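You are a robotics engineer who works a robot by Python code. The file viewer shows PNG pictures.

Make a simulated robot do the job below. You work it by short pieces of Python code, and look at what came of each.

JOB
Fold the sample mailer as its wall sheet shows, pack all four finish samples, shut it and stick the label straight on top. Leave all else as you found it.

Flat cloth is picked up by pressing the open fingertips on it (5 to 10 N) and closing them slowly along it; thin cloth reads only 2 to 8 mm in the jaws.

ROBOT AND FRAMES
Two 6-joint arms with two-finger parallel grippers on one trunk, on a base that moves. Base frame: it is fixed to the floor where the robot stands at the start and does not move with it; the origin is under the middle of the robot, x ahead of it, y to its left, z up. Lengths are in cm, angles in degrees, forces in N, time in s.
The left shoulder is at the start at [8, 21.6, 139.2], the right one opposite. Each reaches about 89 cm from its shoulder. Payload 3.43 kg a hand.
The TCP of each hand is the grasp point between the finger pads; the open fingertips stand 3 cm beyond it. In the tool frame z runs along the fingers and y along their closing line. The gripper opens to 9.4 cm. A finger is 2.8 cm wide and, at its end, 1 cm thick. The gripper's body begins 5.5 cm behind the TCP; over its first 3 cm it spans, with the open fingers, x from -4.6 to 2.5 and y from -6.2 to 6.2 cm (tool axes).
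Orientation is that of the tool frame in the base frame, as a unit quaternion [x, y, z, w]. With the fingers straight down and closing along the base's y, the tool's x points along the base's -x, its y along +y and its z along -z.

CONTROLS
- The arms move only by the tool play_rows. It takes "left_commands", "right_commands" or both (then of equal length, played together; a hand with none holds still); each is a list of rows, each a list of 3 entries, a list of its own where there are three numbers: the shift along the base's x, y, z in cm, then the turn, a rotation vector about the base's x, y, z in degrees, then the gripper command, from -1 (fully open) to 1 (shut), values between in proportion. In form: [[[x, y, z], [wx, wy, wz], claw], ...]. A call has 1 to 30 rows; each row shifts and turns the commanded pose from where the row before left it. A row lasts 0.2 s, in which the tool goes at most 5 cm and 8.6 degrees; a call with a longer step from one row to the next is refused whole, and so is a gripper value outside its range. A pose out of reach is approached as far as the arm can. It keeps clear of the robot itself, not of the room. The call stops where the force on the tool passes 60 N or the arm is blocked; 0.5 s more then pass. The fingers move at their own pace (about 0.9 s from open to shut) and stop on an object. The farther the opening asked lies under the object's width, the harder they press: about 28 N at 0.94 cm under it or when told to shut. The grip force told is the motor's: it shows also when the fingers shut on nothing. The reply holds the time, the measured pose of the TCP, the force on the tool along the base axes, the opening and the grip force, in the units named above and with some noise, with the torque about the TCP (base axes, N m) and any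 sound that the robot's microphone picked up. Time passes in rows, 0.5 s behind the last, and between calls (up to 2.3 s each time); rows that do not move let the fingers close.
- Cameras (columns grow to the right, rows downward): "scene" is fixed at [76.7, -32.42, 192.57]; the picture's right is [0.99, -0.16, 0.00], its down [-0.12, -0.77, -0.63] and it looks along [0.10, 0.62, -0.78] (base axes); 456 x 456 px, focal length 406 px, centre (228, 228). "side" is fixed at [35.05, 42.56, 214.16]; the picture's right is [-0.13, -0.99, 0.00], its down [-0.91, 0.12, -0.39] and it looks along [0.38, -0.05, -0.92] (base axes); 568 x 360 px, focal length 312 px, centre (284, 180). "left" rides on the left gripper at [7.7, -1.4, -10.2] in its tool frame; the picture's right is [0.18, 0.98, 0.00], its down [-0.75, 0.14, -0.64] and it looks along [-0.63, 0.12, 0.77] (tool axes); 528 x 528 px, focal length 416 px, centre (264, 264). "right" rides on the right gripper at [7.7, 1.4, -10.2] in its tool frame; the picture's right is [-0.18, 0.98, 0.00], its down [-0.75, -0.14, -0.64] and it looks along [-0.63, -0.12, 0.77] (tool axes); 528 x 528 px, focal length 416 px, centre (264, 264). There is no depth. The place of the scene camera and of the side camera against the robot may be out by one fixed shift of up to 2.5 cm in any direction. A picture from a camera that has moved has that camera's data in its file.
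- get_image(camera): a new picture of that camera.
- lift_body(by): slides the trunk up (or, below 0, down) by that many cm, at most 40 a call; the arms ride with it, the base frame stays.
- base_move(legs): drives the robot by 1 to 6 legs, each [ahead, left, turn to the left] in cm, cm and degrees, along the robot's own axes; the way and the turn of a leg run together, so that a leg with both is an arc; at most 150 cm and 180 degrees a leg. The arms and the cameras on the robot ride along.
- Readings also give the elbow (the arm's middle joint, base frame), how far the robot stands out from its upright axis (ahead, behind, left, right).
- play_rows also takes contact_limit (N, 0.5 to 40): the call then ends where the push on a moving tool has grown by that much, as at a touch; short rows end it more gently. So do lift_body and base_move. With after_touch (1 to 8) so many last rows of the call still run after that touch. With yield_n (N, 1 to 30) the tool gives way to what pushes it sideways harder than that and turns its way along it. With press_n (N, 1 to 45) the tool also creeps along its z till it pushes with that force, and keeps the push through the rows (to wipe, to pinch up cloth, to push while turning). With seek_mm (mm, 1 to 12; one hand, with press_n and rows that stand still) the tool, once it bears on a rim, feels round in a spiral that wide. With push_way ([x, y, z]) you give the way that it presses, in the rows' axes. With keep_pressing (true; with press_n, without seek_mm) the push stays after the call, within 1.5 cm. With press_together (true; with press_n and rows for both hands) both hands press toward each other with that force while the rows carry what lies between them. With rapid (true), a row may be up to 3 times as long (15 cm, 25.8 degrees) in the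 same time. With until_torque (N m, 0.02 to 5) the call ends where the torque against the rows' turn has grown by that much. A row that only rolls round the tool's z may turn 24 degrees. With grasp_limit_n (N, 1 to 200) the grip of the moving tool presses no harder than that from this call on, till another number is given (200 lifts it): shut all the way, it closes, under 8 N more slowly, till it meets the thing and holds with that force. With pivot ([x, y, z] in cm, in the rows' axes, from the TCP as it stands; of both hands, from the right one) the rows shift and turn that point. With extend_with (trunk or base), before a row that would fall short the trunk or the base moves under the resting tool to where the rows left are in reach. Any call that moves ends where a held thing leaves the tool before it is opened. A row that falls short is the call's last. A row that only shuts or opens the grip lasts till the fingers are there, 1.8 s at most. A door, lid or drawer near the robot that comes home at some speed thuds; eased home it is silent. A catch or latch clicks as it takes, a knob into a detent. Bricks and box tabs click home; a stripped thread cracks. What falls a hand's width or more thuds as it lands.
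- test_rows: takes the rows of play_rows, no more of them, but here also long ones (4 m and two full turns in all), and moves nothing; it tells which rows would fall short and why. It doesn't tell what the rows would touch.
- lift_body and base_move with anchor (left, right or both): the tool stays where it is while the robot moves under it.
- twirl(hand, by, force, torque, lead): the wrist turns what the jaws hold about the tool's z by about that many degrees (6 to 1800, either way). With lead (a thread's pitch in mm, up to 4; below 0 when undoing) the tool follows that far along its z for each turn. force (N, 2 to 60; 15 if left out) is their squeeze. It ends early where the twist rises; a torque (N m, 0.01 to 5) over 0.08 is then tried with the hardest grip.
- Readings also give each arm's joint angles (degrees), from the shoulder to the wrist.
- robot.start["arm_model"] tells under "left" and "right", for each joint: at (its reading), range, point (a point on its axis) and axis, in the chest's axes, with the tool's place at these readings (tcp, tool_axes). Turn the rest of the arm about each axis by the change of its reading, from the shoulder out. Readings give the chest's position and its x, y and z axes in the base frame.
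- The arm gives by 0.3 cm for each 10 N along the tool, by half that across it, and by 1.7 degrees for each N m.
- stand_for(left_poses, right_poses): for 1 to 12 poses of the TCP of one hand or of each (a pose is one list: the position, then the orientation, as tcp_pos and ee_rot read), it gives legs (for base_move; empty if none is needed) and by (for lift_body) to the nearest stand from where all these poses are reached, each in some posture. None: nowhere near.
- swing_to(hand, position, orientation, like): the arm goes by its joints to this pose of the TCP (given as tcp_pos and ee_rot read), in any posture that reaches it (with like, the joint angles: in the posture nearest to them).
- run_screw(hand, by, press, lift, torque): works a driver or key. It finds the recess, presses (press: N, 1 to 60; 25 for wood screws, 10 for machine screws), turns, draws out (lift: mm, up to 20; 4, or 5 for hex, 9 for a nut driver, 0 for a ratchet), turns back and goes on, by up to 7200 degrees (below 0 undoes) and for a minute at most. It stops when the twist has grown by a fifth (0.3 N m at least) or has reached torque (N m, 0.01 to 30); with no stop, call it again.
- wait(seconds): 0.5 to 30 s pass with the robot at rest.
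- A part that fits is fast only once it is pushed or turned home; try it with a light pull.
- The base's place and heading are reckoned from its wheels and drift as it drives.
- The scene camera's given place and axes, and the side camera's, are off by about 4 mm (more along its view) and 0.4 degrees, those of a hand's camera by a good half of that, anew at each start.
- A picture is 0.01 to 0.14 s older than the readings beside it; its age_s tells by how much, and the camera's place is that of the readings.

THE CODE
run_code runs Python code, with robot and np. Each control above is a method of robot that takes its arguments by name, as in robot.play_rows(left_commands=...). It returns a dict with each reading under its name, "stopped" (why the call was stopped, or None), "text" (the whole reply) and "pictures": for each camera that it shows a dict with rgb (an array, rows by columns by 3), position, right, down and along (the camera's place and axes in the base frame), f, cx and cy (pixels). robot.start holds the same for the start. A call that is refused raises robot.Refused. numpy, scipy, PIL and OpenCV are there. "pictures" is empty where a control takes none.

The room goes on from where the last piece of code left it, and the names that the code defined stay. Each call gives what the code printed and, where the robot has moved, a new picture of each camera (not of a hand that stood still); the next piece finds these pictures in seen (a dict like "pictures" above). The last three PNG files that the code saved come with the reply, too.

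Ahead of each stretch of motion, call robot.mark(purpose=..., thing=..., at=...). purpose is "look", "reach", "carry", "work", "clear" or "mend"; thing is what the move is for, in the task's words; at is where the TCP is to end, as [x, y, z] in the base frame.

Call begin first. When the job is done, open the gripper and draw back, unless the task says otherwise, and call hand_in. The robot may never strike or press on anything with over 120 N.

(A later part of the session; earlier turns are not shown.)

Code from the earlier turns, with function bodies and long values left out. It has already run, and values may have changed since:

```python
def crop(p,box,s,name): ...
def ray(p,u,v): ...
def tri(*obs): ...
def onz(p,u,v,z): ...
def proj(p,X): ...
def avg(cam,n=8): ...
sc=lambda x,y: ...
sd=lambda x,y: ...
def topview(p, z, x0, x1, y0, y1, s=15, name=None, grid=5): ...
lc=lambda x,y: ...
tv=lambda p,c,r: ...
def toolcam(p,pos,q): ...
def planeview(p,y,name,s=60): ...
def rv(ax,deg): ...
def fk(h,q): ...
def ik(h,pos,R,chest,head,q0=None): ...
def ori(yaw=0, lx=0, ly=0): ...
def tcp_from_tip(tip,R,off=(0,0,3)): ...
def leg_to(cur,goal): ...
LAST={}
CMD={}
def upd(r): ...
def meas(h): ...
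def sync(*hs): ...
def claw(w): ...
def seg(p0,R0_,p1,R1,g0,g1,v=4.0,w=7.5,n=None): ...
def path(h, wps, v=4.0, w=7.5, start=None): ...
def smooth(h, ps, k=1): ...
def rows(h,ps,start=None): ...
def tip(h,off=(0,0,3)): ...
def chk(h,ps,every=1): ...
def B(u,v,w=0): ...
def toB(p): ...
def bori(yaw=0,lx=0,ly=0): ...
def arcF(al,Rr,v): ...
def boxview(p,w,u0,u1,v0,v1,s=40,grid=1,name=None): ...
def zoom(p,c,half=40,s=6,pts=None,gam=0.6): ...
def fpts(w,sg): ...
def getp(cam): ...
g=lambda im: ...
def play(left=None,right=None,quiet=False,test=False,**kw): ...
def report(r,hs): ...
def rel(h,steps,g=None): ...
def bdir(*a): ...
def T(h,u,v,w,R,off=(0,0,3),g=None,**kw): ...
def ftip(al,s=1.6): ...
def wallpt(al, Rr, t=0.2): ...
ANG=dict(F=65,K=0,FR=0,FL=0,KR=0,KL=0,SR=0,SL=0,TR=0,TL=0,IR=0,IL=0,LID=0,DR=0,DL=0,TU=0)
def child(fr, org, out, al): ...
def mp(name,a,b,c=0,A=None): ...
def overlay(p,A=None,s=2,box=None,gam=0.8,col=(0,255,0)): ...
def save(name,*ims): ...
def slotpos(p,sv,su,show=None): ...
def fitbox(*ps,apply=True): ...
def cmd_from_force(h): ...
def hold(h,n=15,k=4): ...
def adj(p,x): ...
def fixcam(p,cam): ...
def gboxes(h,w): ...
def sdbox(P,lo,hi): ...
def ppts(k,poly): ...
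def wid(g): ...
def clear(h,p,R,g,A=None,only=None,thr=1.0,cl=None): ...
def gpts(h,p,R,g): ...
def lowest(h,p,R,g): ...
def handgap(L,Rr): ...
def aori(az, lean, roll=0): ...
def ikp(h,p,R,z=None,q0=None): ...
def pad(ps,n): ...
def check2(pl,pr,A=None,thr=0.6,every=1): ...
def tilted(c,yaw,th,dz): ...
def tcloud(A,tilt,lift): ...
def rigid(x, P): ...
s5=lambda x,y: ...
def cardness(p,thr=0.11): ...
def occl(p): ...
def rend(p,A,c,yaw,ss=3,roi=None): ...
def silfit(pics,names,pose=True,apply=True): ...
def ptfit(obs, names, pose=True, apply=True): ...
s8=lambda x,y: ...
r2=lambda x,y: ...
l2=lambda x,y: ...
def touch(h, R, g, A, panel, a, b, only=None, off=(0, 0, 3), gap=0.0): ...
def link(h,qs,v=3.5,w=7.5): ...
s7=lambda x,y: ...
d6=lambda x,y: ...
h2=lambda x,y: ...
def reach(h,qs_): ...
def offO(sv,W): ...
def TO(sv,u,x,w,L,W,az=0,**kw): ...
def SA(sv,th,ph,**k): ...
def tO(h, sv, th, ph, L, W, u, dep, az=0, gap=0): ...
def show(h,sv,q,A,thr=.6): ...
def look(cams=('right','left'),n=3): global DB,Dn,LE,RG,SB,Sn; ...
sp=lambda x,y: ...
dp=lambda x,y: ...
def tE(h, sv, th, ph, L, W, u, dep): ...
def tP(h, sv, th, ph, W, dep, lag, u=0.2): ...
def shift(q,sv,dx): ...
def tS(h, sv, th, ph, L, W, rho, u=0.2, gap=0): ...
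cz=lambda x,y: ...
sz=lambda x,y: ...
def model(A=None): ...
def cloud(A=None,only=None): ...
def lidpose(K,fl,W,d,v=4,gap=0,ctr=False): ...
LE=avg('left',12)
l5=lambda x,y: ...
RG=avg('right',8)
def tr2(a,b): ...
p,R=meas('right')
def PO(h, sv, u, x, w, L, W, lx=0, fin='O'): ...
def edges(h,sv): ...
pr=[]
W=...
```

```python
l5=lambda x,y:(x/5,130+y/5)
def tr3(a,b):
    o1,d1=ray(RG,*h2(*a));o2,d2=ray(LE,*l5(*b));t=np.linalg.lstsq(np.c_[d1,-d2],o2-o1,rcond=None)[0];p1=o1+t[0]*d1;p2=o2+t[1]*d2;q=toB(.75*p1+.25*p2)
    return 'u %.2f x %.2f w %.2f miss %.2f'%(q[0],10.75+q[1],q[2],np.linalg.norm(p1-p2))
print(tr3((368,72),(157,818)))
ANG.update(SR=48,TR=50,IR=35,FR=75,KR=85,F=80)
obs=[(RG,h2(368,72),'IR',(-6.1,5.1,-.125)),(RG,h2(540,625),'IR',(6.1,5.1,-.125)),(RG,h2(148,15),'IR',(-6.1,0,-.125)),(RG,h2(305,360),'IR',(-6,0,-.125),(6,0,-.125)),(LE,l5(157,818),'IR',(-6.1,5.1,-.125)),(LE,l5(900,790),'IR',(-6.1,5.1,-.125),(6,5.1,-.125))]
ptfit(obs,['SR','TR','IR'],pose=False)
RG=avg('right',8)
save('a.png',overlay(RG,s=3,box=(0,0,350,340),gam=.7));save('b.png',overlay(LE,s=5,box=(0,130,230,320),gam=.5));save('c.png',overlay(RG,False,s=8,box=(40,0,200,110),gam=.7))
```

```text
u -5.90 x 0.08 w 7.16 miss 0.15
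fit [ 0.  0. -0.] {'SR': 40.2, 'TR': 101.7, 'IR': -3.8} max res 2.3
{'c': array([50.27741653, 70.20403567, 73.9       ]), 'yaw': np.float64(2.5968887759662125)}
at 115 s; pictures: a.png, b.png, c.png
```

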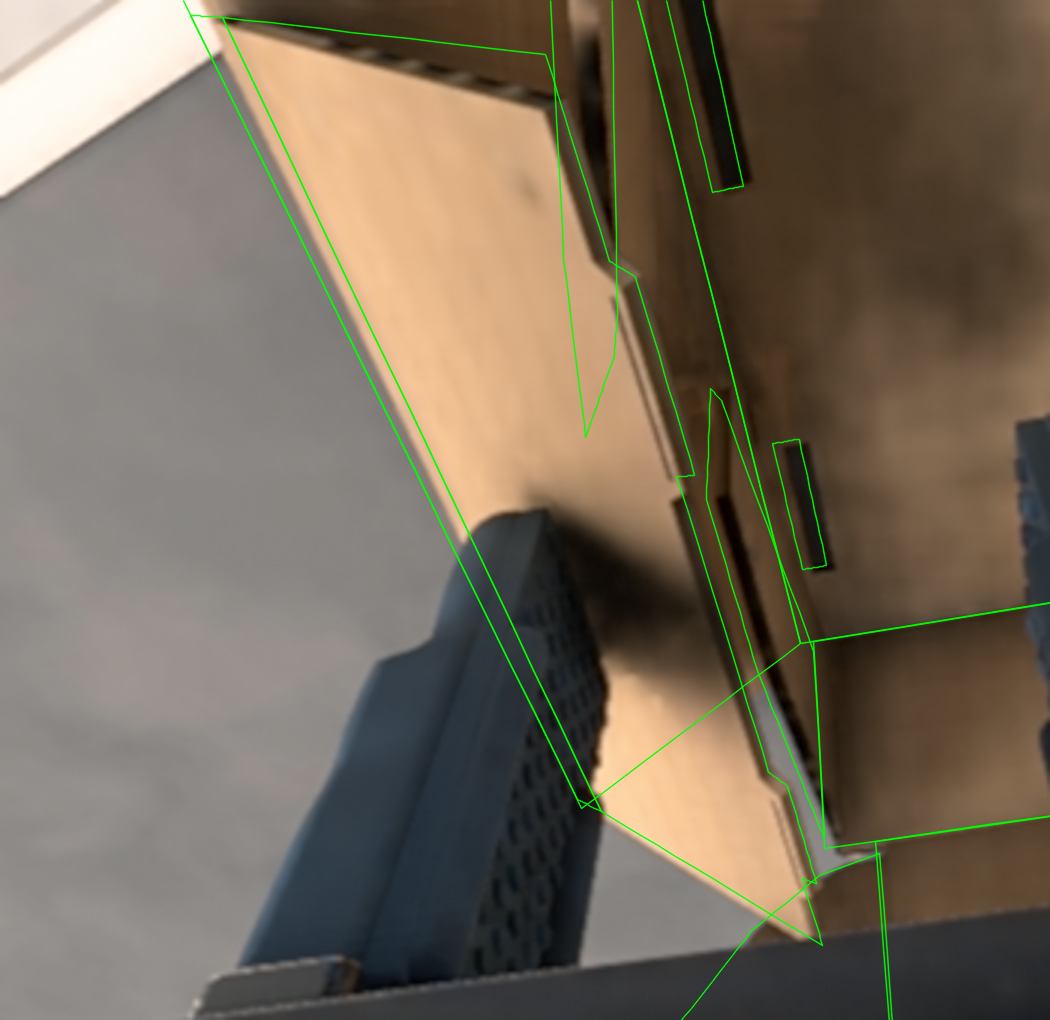

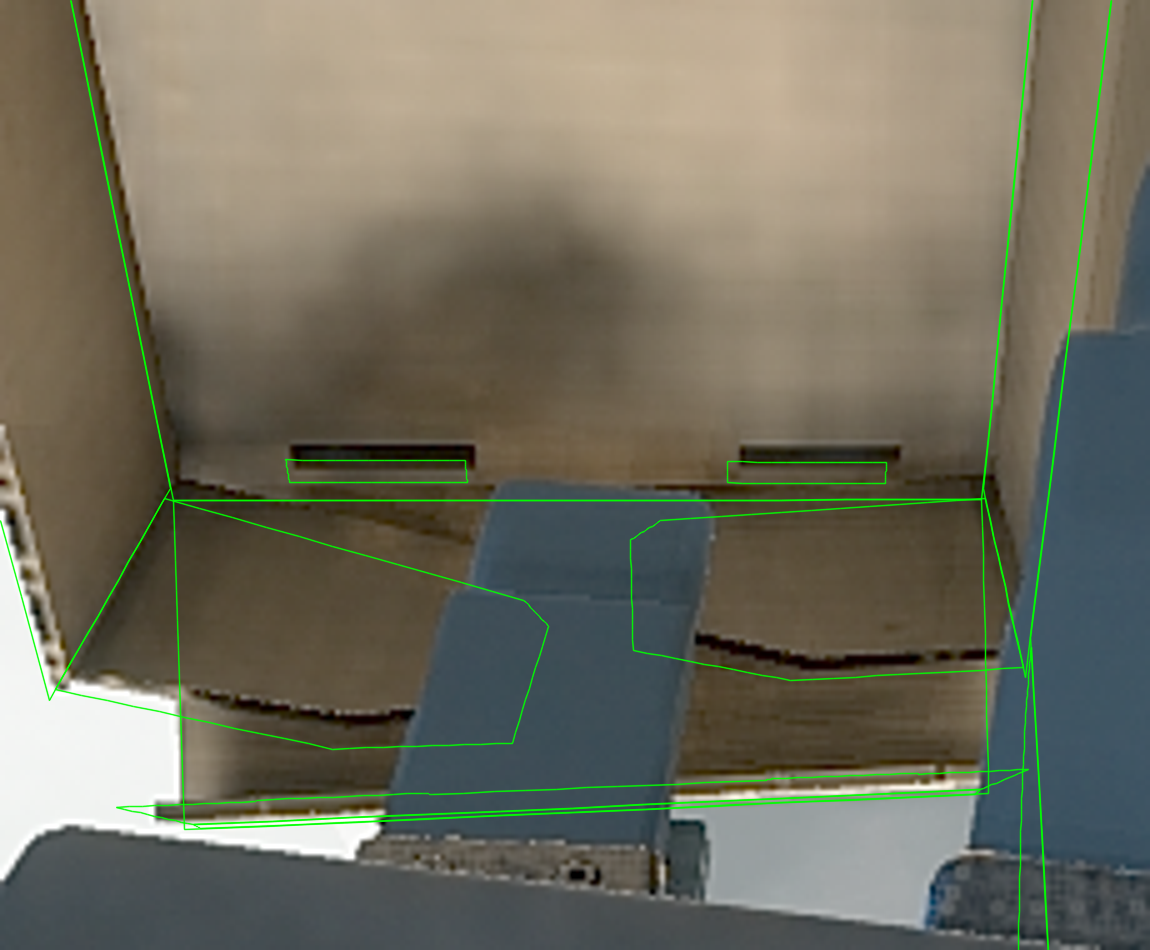

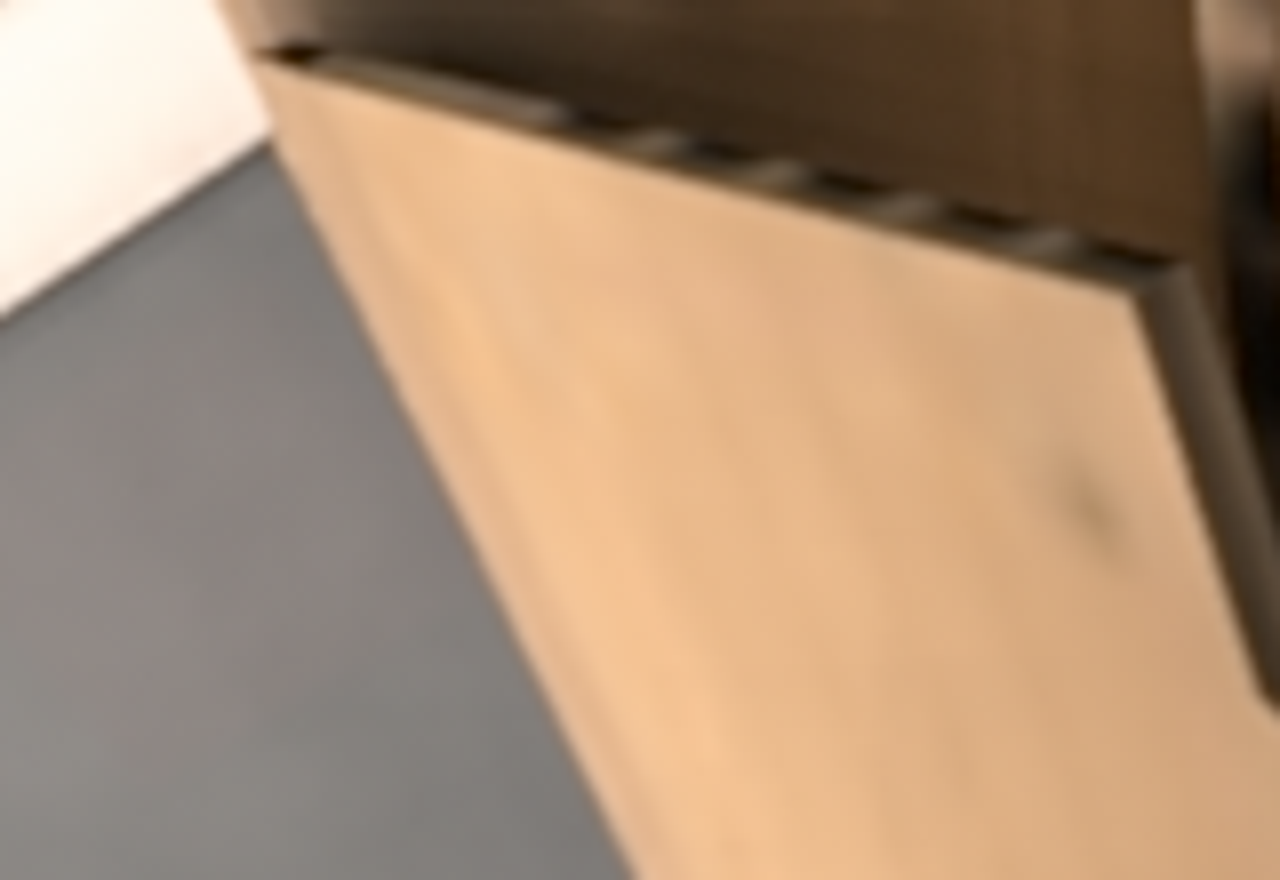

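```python
ANG.update(SR=41,TR=98,IR=0,FR=80,KR=86,F=80)
def knee(th,c=.125): t=np.radians(th);return np.array([-5.35*np.cos(t)-c*np.sin(t),5.35*np.sin(t)-.125-c*np.cos(t)])
def Oknee(th,L,W,d,gap=0):
    # outer finger's pad on the knee, its tip d past it (or its tip on the wall's face if that comes first)
    l=np.radians(L);z=np.array([np.sin(l),-np.cos(l)]);y=np.array([np.cos(l),np.sin(l)]);t=np.radians(th);n=np.array([np.sin(t),np.cos(t)])
    e=knee(th)+d*z-gap*y;pen=(e-knee(th))@n+gap
    if pen>0: e=e-pen*y/(y@n)
    return e
sync('right')
pr=[PO('right',-1,.1,x,w,L,W,-8) for x,w,L,W in((-2.4,5.9,7,6.6),(-3.4,5.3,14,7.8),(-4.5,4.6,21,8.8),(-5.1,3.8,27,9),(-4.7,2.8,31,9))]
n0=len(pr);As=[{}]*n0
for th,L,W,d in((43,32,9,1.2),(51,32,9,1.3),(59,31,8.8,1.3),(67,30,8.4,1.3),(75,28,7.7,1.3),(82,26,6.6,1.3),(87,23,5.5,1.3),(90,19,4.6,1.3),(90,15,4.2,1.3)):
    e=Oknee(th,L,W,d);pr.append(PO('right',-1,.1,*e,L,W,-8));As.append(dict(SR=th))
for q,A in zip(pr,As):
    o=toB(q[0]+q[1]@offO(-1,wid(q[2])));i=toB(q[0]+q[1]@offO(1,wid(q[2])))
    print('O %.1f %.1f I %.1f %.1f'%(10.75+o[1],o[2],10.75+i[1],i[2]),clear('right',*q,A=A,thr=.7)[:4])
check2(None,pr,thr=-1);print(play(right=pr,test=True))
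```

```text
O -2.4 5.9 I 4.2 6.7 [(0.55, 'IR', 'fm')]
O -3.4 5.3 I 4.2 7.2 []
O -4.5 4.6 I 3.7 7.8 []
O -5.1 3.8 I 2.9 7.9 []
O -4.7 2.8 I 3.0 7.4 []
O -3.4 2.4 I 4.3 7.2 [(-0.0, 'SR', 'fm'), (0.11, 'TR', 'fm'), (0.63, 'TR', 'fm2')]
O -2.8 2.9 I 4.9 7.6 [(-0.0, 'SR', 'fm'), (0.12, 'TR', 'fm'), (0.55, 'TR', 'fm2'), (0.68, 'SR', 'fm2')]
O -2.2 3.3 I 5.4 7.8 [(-0.0, 'SR', 'fm'), (0.11, 'TR', 'fm'), (0.57, 'TR', 'fm2'), (0.68, 'SR', 'fm2')]
O -1.7 3.5 I 5.6 7.7 [(-0.0, 'SR', 'fm'), (0.25, 'TR', 'fm'), (0.66, 'TR', 'fm2'), (0.68, 'FR', 'fm')]
O -1.2 3.7 I 5.6 7.3 [(-0.0, 'SR', 'fm'), (0.16, 'FR', 'fm'), (0.38, 'TR', 'fm')]
O -0.7 3.8 I 5.3 6.7 [(-0.12, 'FR', 'fm'), (0.01, 'SR', 'fm'), (0.49, 'KR', 'fm'), (0.49, 'TR', 'fm')]
O -0.3 3.8 I 4.7 6.0 [(-0.16, 'FR', 'fm'), (0.01, 'SR', 'fm'), (0.18, 'KR', 'fm'), (0.53, 'TR', 'fm')]
O -0.1 3.9 I 4.2 5.3 [(-0.17, 'FR', 'fm'), (0.01, 'SR', 'fm'), (0.06, 'KR', 'fm'), (0.43, 'IR', 'fp')]
O -0.1 3.9 I 3.9 5.0 [(-0.15, 'FR', 'fm'), (-0.0, 'SR', 'fm'), (0.06, 'IR', 'fp'), (0.09, 'KR', 'fm')]
hand gap min 7.1
right n 14 max err 0.00 min margin 20 [-28. -11.   0. 111.   6. -85.  41.]
True
at 115 s; pictures: scene, side
```

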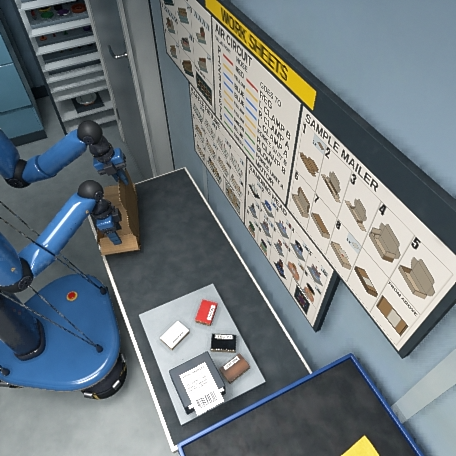

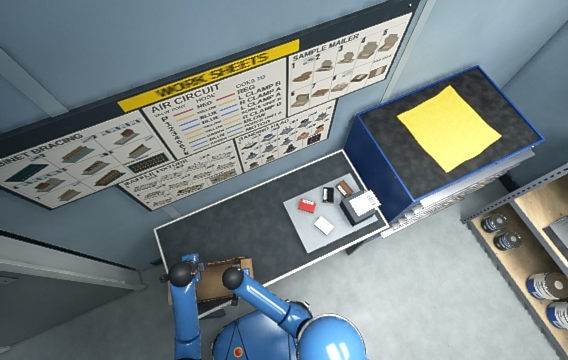

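```python
pr=pr[:-1]
robot.mark(purpose='work',thing='right side wall of the mailer',at=[float(x) for x in pr[-1][0]])
r=play(right=pr);edges('right',-1);print(LAST['left_force'])
ANG.update(SR=90,TR=92,IR=0,FR=92,KR=90)
look();save('c.png',overlay(LE,False,s=5,box=(0,130,230,320),gam=.5))
```

```text
right tcp [50.33 60.1  81.24] tipB [ 0.03 -9.09  4.55] err [-0.07 -0.43 -0.07] 0.8deg F [0.5, -14.9, 0.7] T [0.42, -0.01, -0.12] w 4.82 gf 6.4 q [-25, -13, 0, 113, 10, -81, 38]
    clock: 118.2
O u 0.02 x -0.61 w 3.73 | I u 0.03 x 3.93 w 5.36
[-0.8, 8.3, 7.4]
at 118 s; pictures: scene, right, side, a.png, b.png, c.png
```

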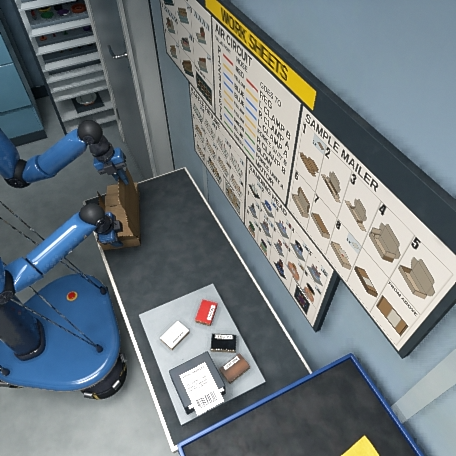

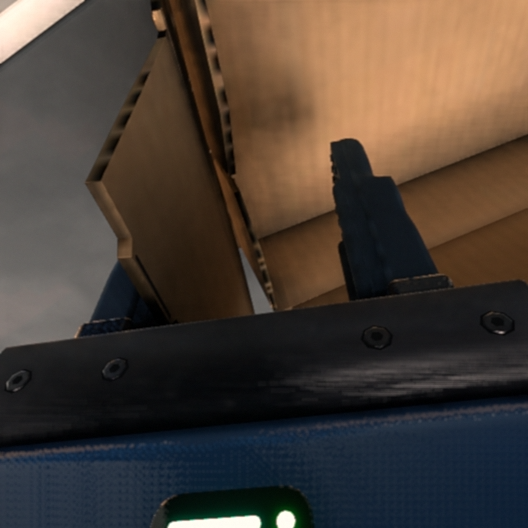

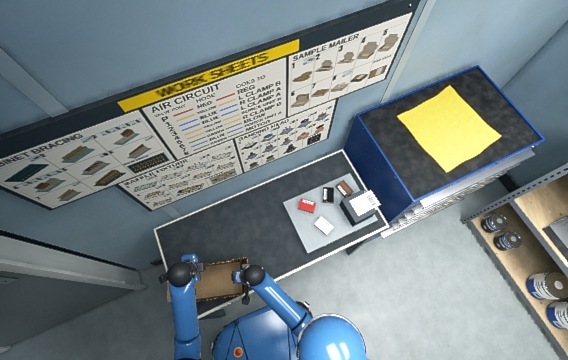

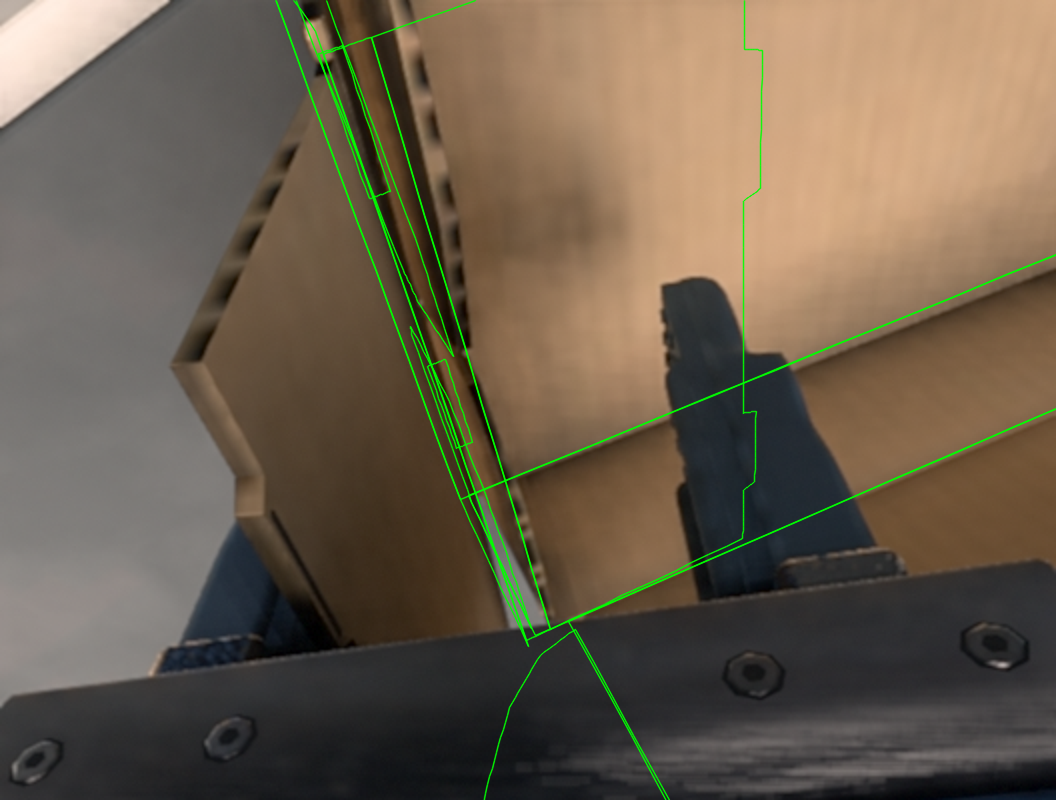

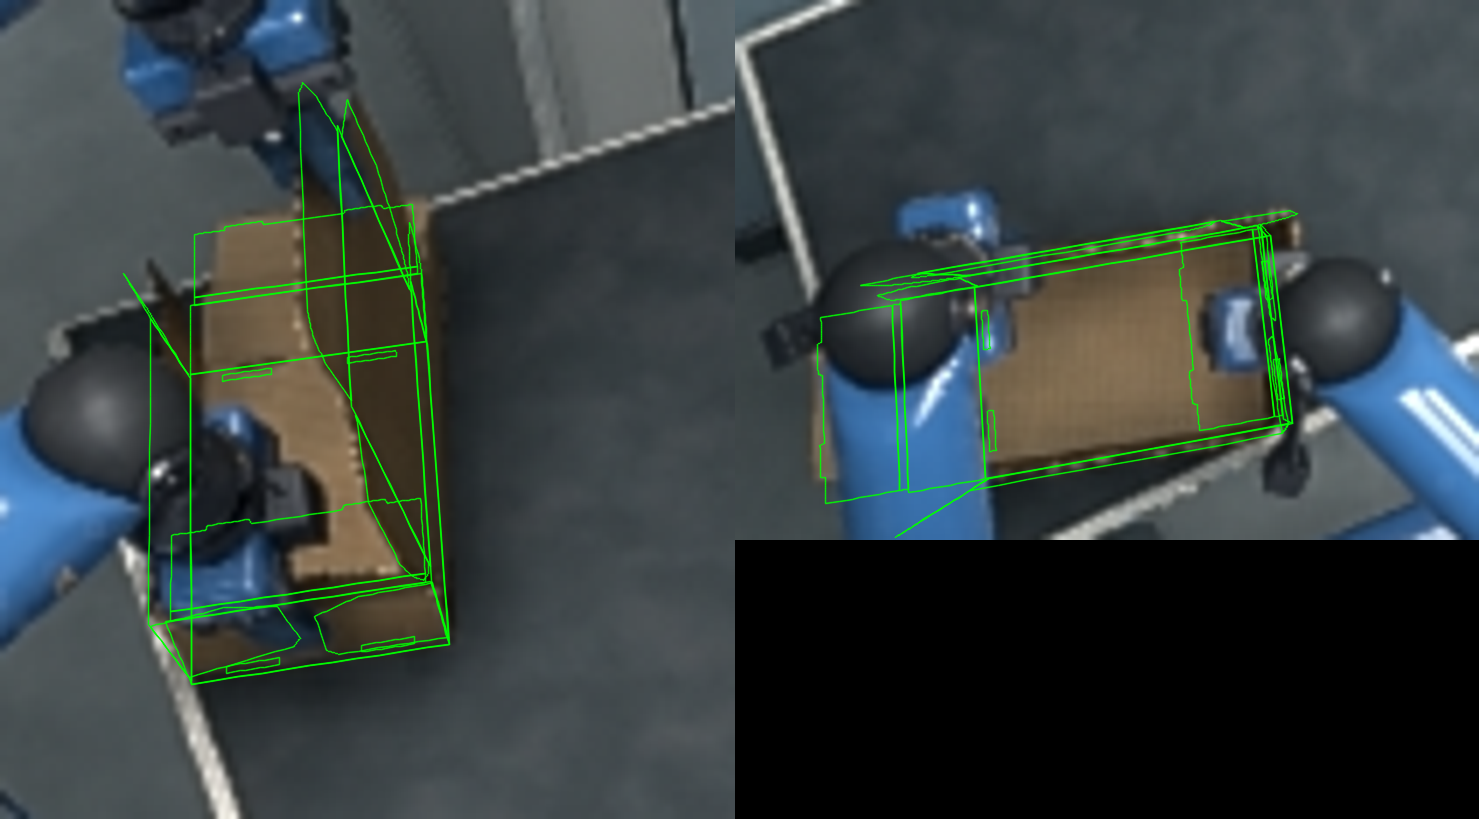

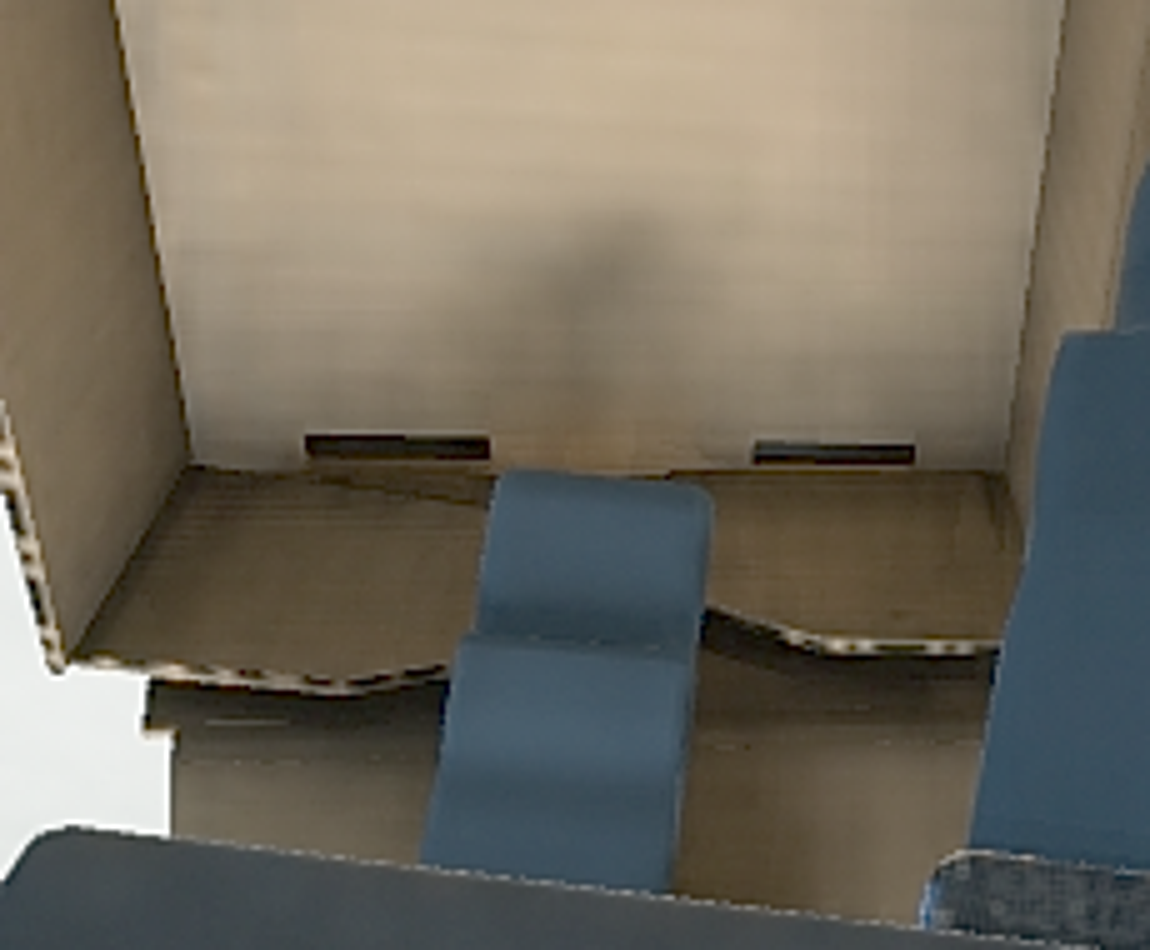

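```python
RG=avg('right',8);LE=avg('left',8)
fitbox(LE)
ANG.update(SR=82,TR=-5,IR=0,FR=88,KR=90)
obs=[(RG,h2(172,362),'IR',(-6.05,5.1,-.125)),(RG,h2(203,362),'IR',(-6.05,5.1,.125)),(RG,h2(325,75),'TR',(-6.05,0,.125)),(LE,l5(147,733),'SR',(-6.55,5.35,.125)),(LE,l5(900,740),'IR',(-6,0,.125),(6,0,.125)),(RG,h2(503,610),'SR',(6.55,5.35,.125),(6.55,0,.125))]
ptfit(obs[:5],['SR','TR','IR'],pose=False)
save('a.png',overlay(RG,s=2,gam=.6));save('b.png',overlay(LE,s=2,gam=.6));save('c.png',overlay(RG,False,s=5,box=(120,0,320,170),gam=.55))
print(LAST['text'])
```

```text
slots 2 shift [0.53 0.56] turn -1.51 res 0.03
{'c': array([50.78103176, 70.78510789, 73.9       ]), 'yaw': np.float64(1.0898641229847095)}
fit [-0.  0. -0.] {'SR': 80.2, 'TR': 59.9, 'IR': -79.6} max res 3.1
{'c': array([50.77864259, 70.78514378, 73.9       ]), 'yaw': np.float64(1.0893126238927577)}
clock: 118.2
left_tcp_pos: [54.57, 74.77, 94.59]
left_ee_rot: [0.689, 0.713, 0.09, 0.092]
left_force: [-0.8, 8.3, 7.4]
left_still pressing with: 9
left_wrist_torque: [-0.15, 0.07, -0.5]
left_width: 0.67
left_grip_force: 28.5
left_joint angles: [-19.2, 3.3, 0.0, 122.5, -1.2, -111.1, -84.1]
left_elbow: [21.7, 76.89, 98.58]
right_tcp_pos: [50.33, 60.1, 81.24]
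right_ee_rot: [-0.009, 0.983, 0.173, 0.067]
right_force: [0.5, -14.9, 0.7]
right_wrist_torque: [0.42, -0.01, -0.12]
right_width: 4.82
right_grip_force: 6.4
right_joint angles: [-25.0, -13.1, 0.0, 112.7, 10.5, -81.1, 38.4]
right_elbow: [22.97, 32.77, 98.96]
right joints allow a turn about the tool's z of: [130.0, -210.0]
trunk travel left (down, up): [-68.0, 16.0]
robot x, y, heading: [13.65, 54.79, 14.6]
stands out: [48.5, 39.7, 35.9, 35.1]
chest position: [13.5, 54.57, 134.85]
chest axes: [[0.9681, 0.2507, 0.0008], [-0.2507, 0.9681, 0.0007], [-0.0006, -0.0008, 1.0]]
at 118 s; pictures: a.png, b.png, c.png
```

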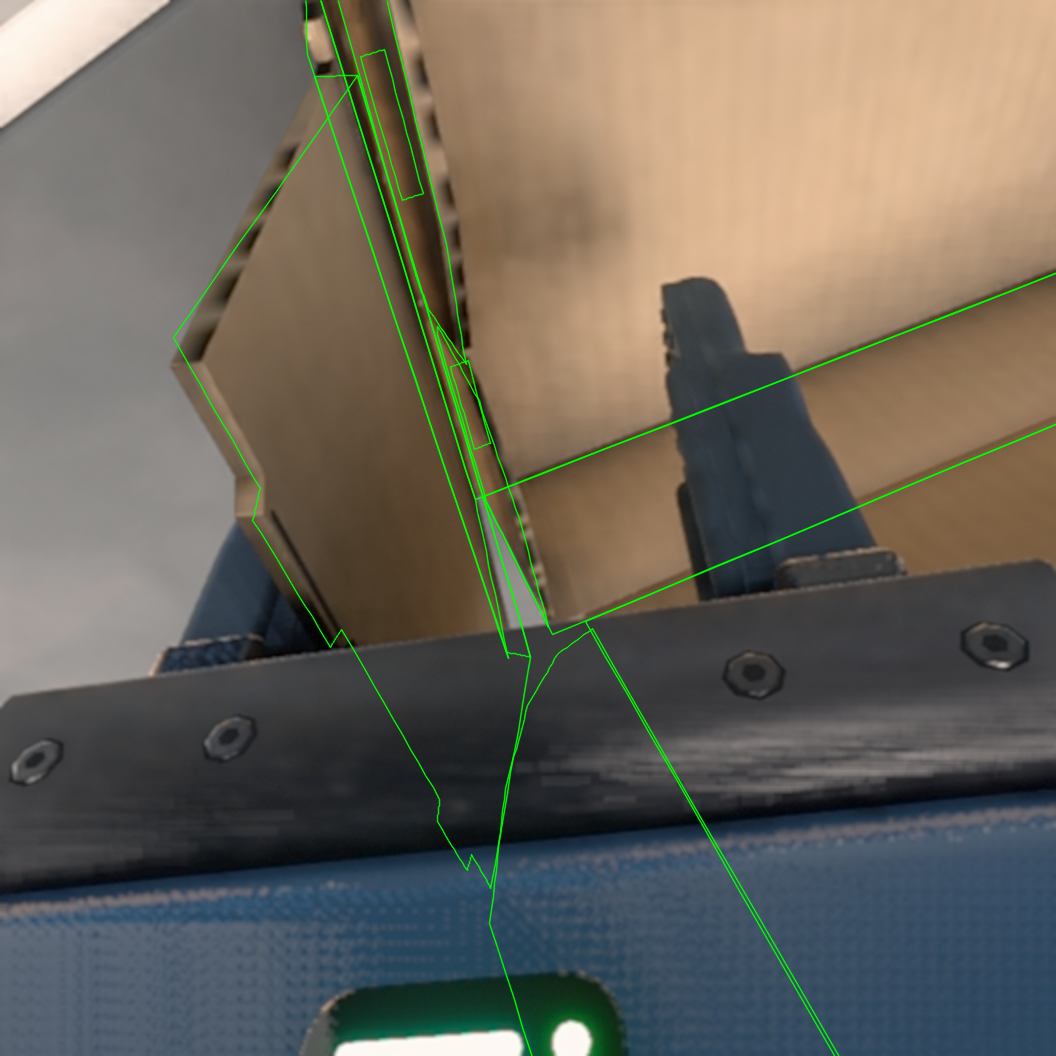

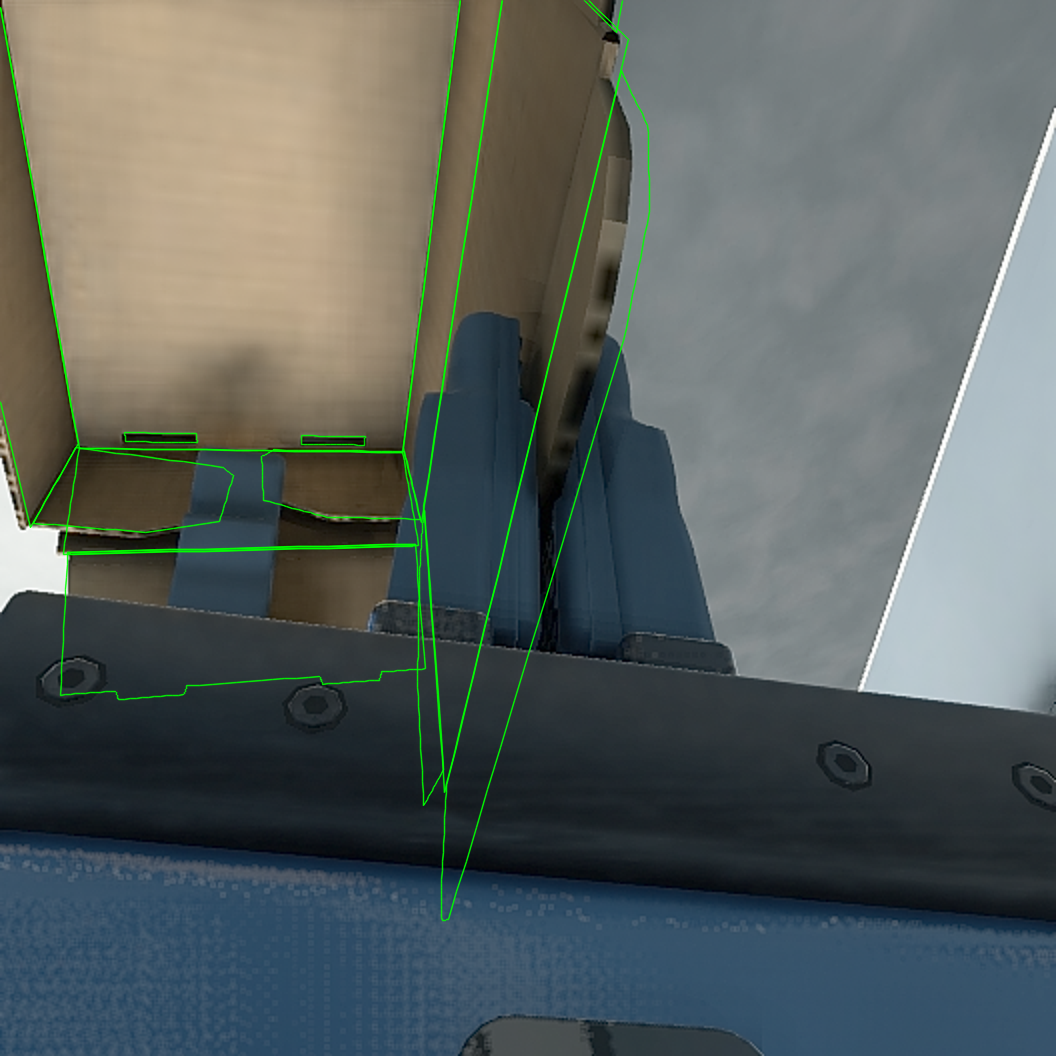

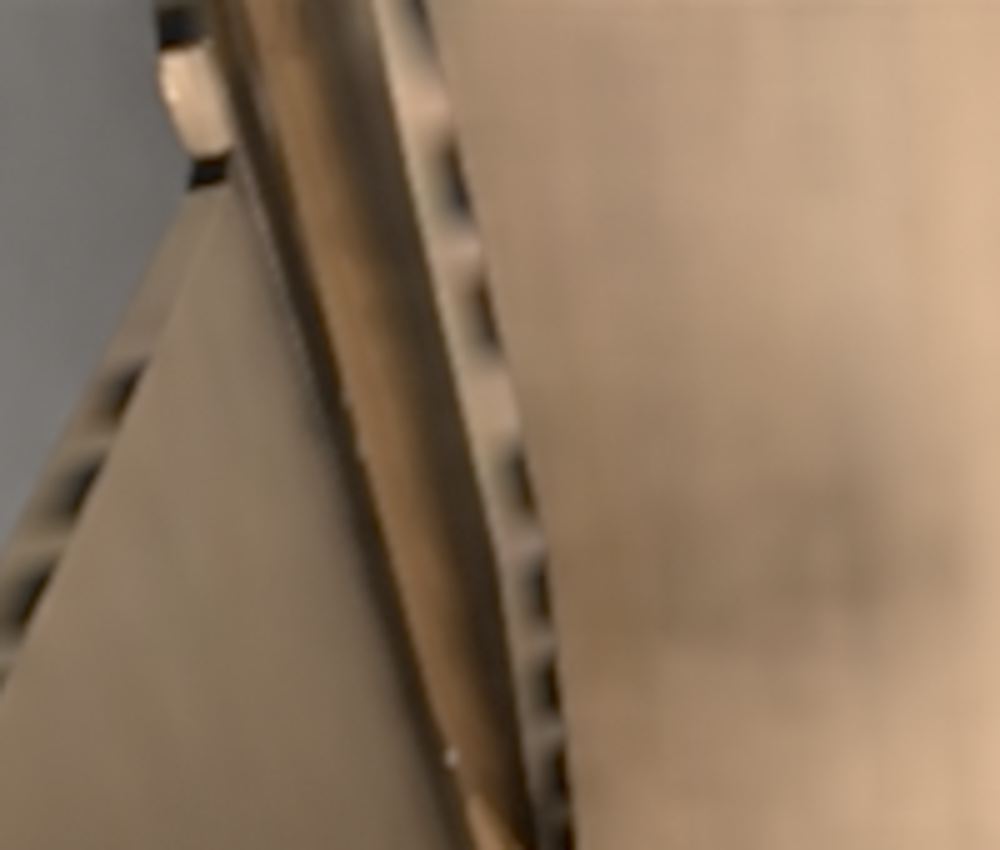

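```python
edges('right',-1);print(toB(tip('left')).round(2),toB(CMD['right'][0]+CMD['right'][1]@offO(-1,4.6)).round(2))
pr=[PO('right',-1,-.5,x,w,L,W,-8) for x,w,L,W in((-1.15,3.85,25,5.6),(-1.3,3.85,32,6.8),(-1.35,3.85,39,8),(-1.35,3.85,46,9),(-1.3,3.85,51,9),(-1.25,3.85,55,9))]
pL,RL0=CMD['left'];RL=bori(-90,-12.5,0)
t0=pL+RL0@[0,0,3];t1=t0+np.array(bdir(1.85,0,0.15))
pl=[(pL,RL0,1.0)]*2+path('left',[(t1-RL@[0,0,3],RL,1.0,dict(n=4))])
print(toB(t1).round(2),ikp('left',*pl[-1][:2]))
ok=play(left=pl,right=pr,test=True);print(ok)
if ok:
    robot.mark(purpose='mend',thing='right inner wall caught on the dust flap',at=[float(x) for x in pr[-1][0]])
    r=play(left=pl,right=pr);edges('right',-1)
    r=hold('left',9,2)
    look();fitbox(LE);ANG.update(SR=75,TR=35,IR=0,K=86.5,LID=5.5,TU=10);look();save('c.png',overlay(LE,s=5,box=(0,130,230,320),gam=.5))
```

```text
O u -0.19 x -1.18 w 3.73 | I u -0.30 x 3.36 w 5.36
[ 4.63  3.9  17.79] [ -0.13 -11.44   3.85]
[ 6.39  3.76 17.79] m2 [-19, 7, 118, -1, -113, -85]
True
left tcp [56.61 74.79 94.77] tipB [ 6.54  3.88 17.94] err [0.16 0.13 0.15] 0.3deg F [-1.4, 4.0, 8.4] T [0.01, 0.15, -0.06] w 0.65 gf 27.7 q [-19, 8, 0, 118, -1, -113, -85]
right tcp [50.15 58.92 83.16] tipB [-0.44 -9.42  7.55] err [0.06 0.   0.02] 0.5deg F [0.6, -0.9, -0.6] T [-0.1, -0.02, 0.01] w 9.03 gf 0.5 q [-2, -21, 0, 109, 53, -68, 8]
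    clock: 119.9
O u -0.41 x -1.28 w 3.86 | I u -0.46 x 3.93 w 11.23
left tcp [56.62 74.79 94.77] tipB [ 6.55  3.88 17.94] err [0.17 0.13 0.15] 0.3deg F [-0.4, 3.8, 10.2] T [-0.05, 0.13, -0.07] w 0.65 gf 27.8 q [-19, 8, 0, 118, -1, -113, -85]
    clock: 120.4
slots 2 shift [ 0.02 -0.01] turn -0.01 res 0.01
{'c': array([50.80101335, 70.77567597, 73.9       ]), 'yaw': np.float64(1.0795016032820215)}
at 120 s; pictures: scene, right, left, side, a.png, b.png, c.png
```

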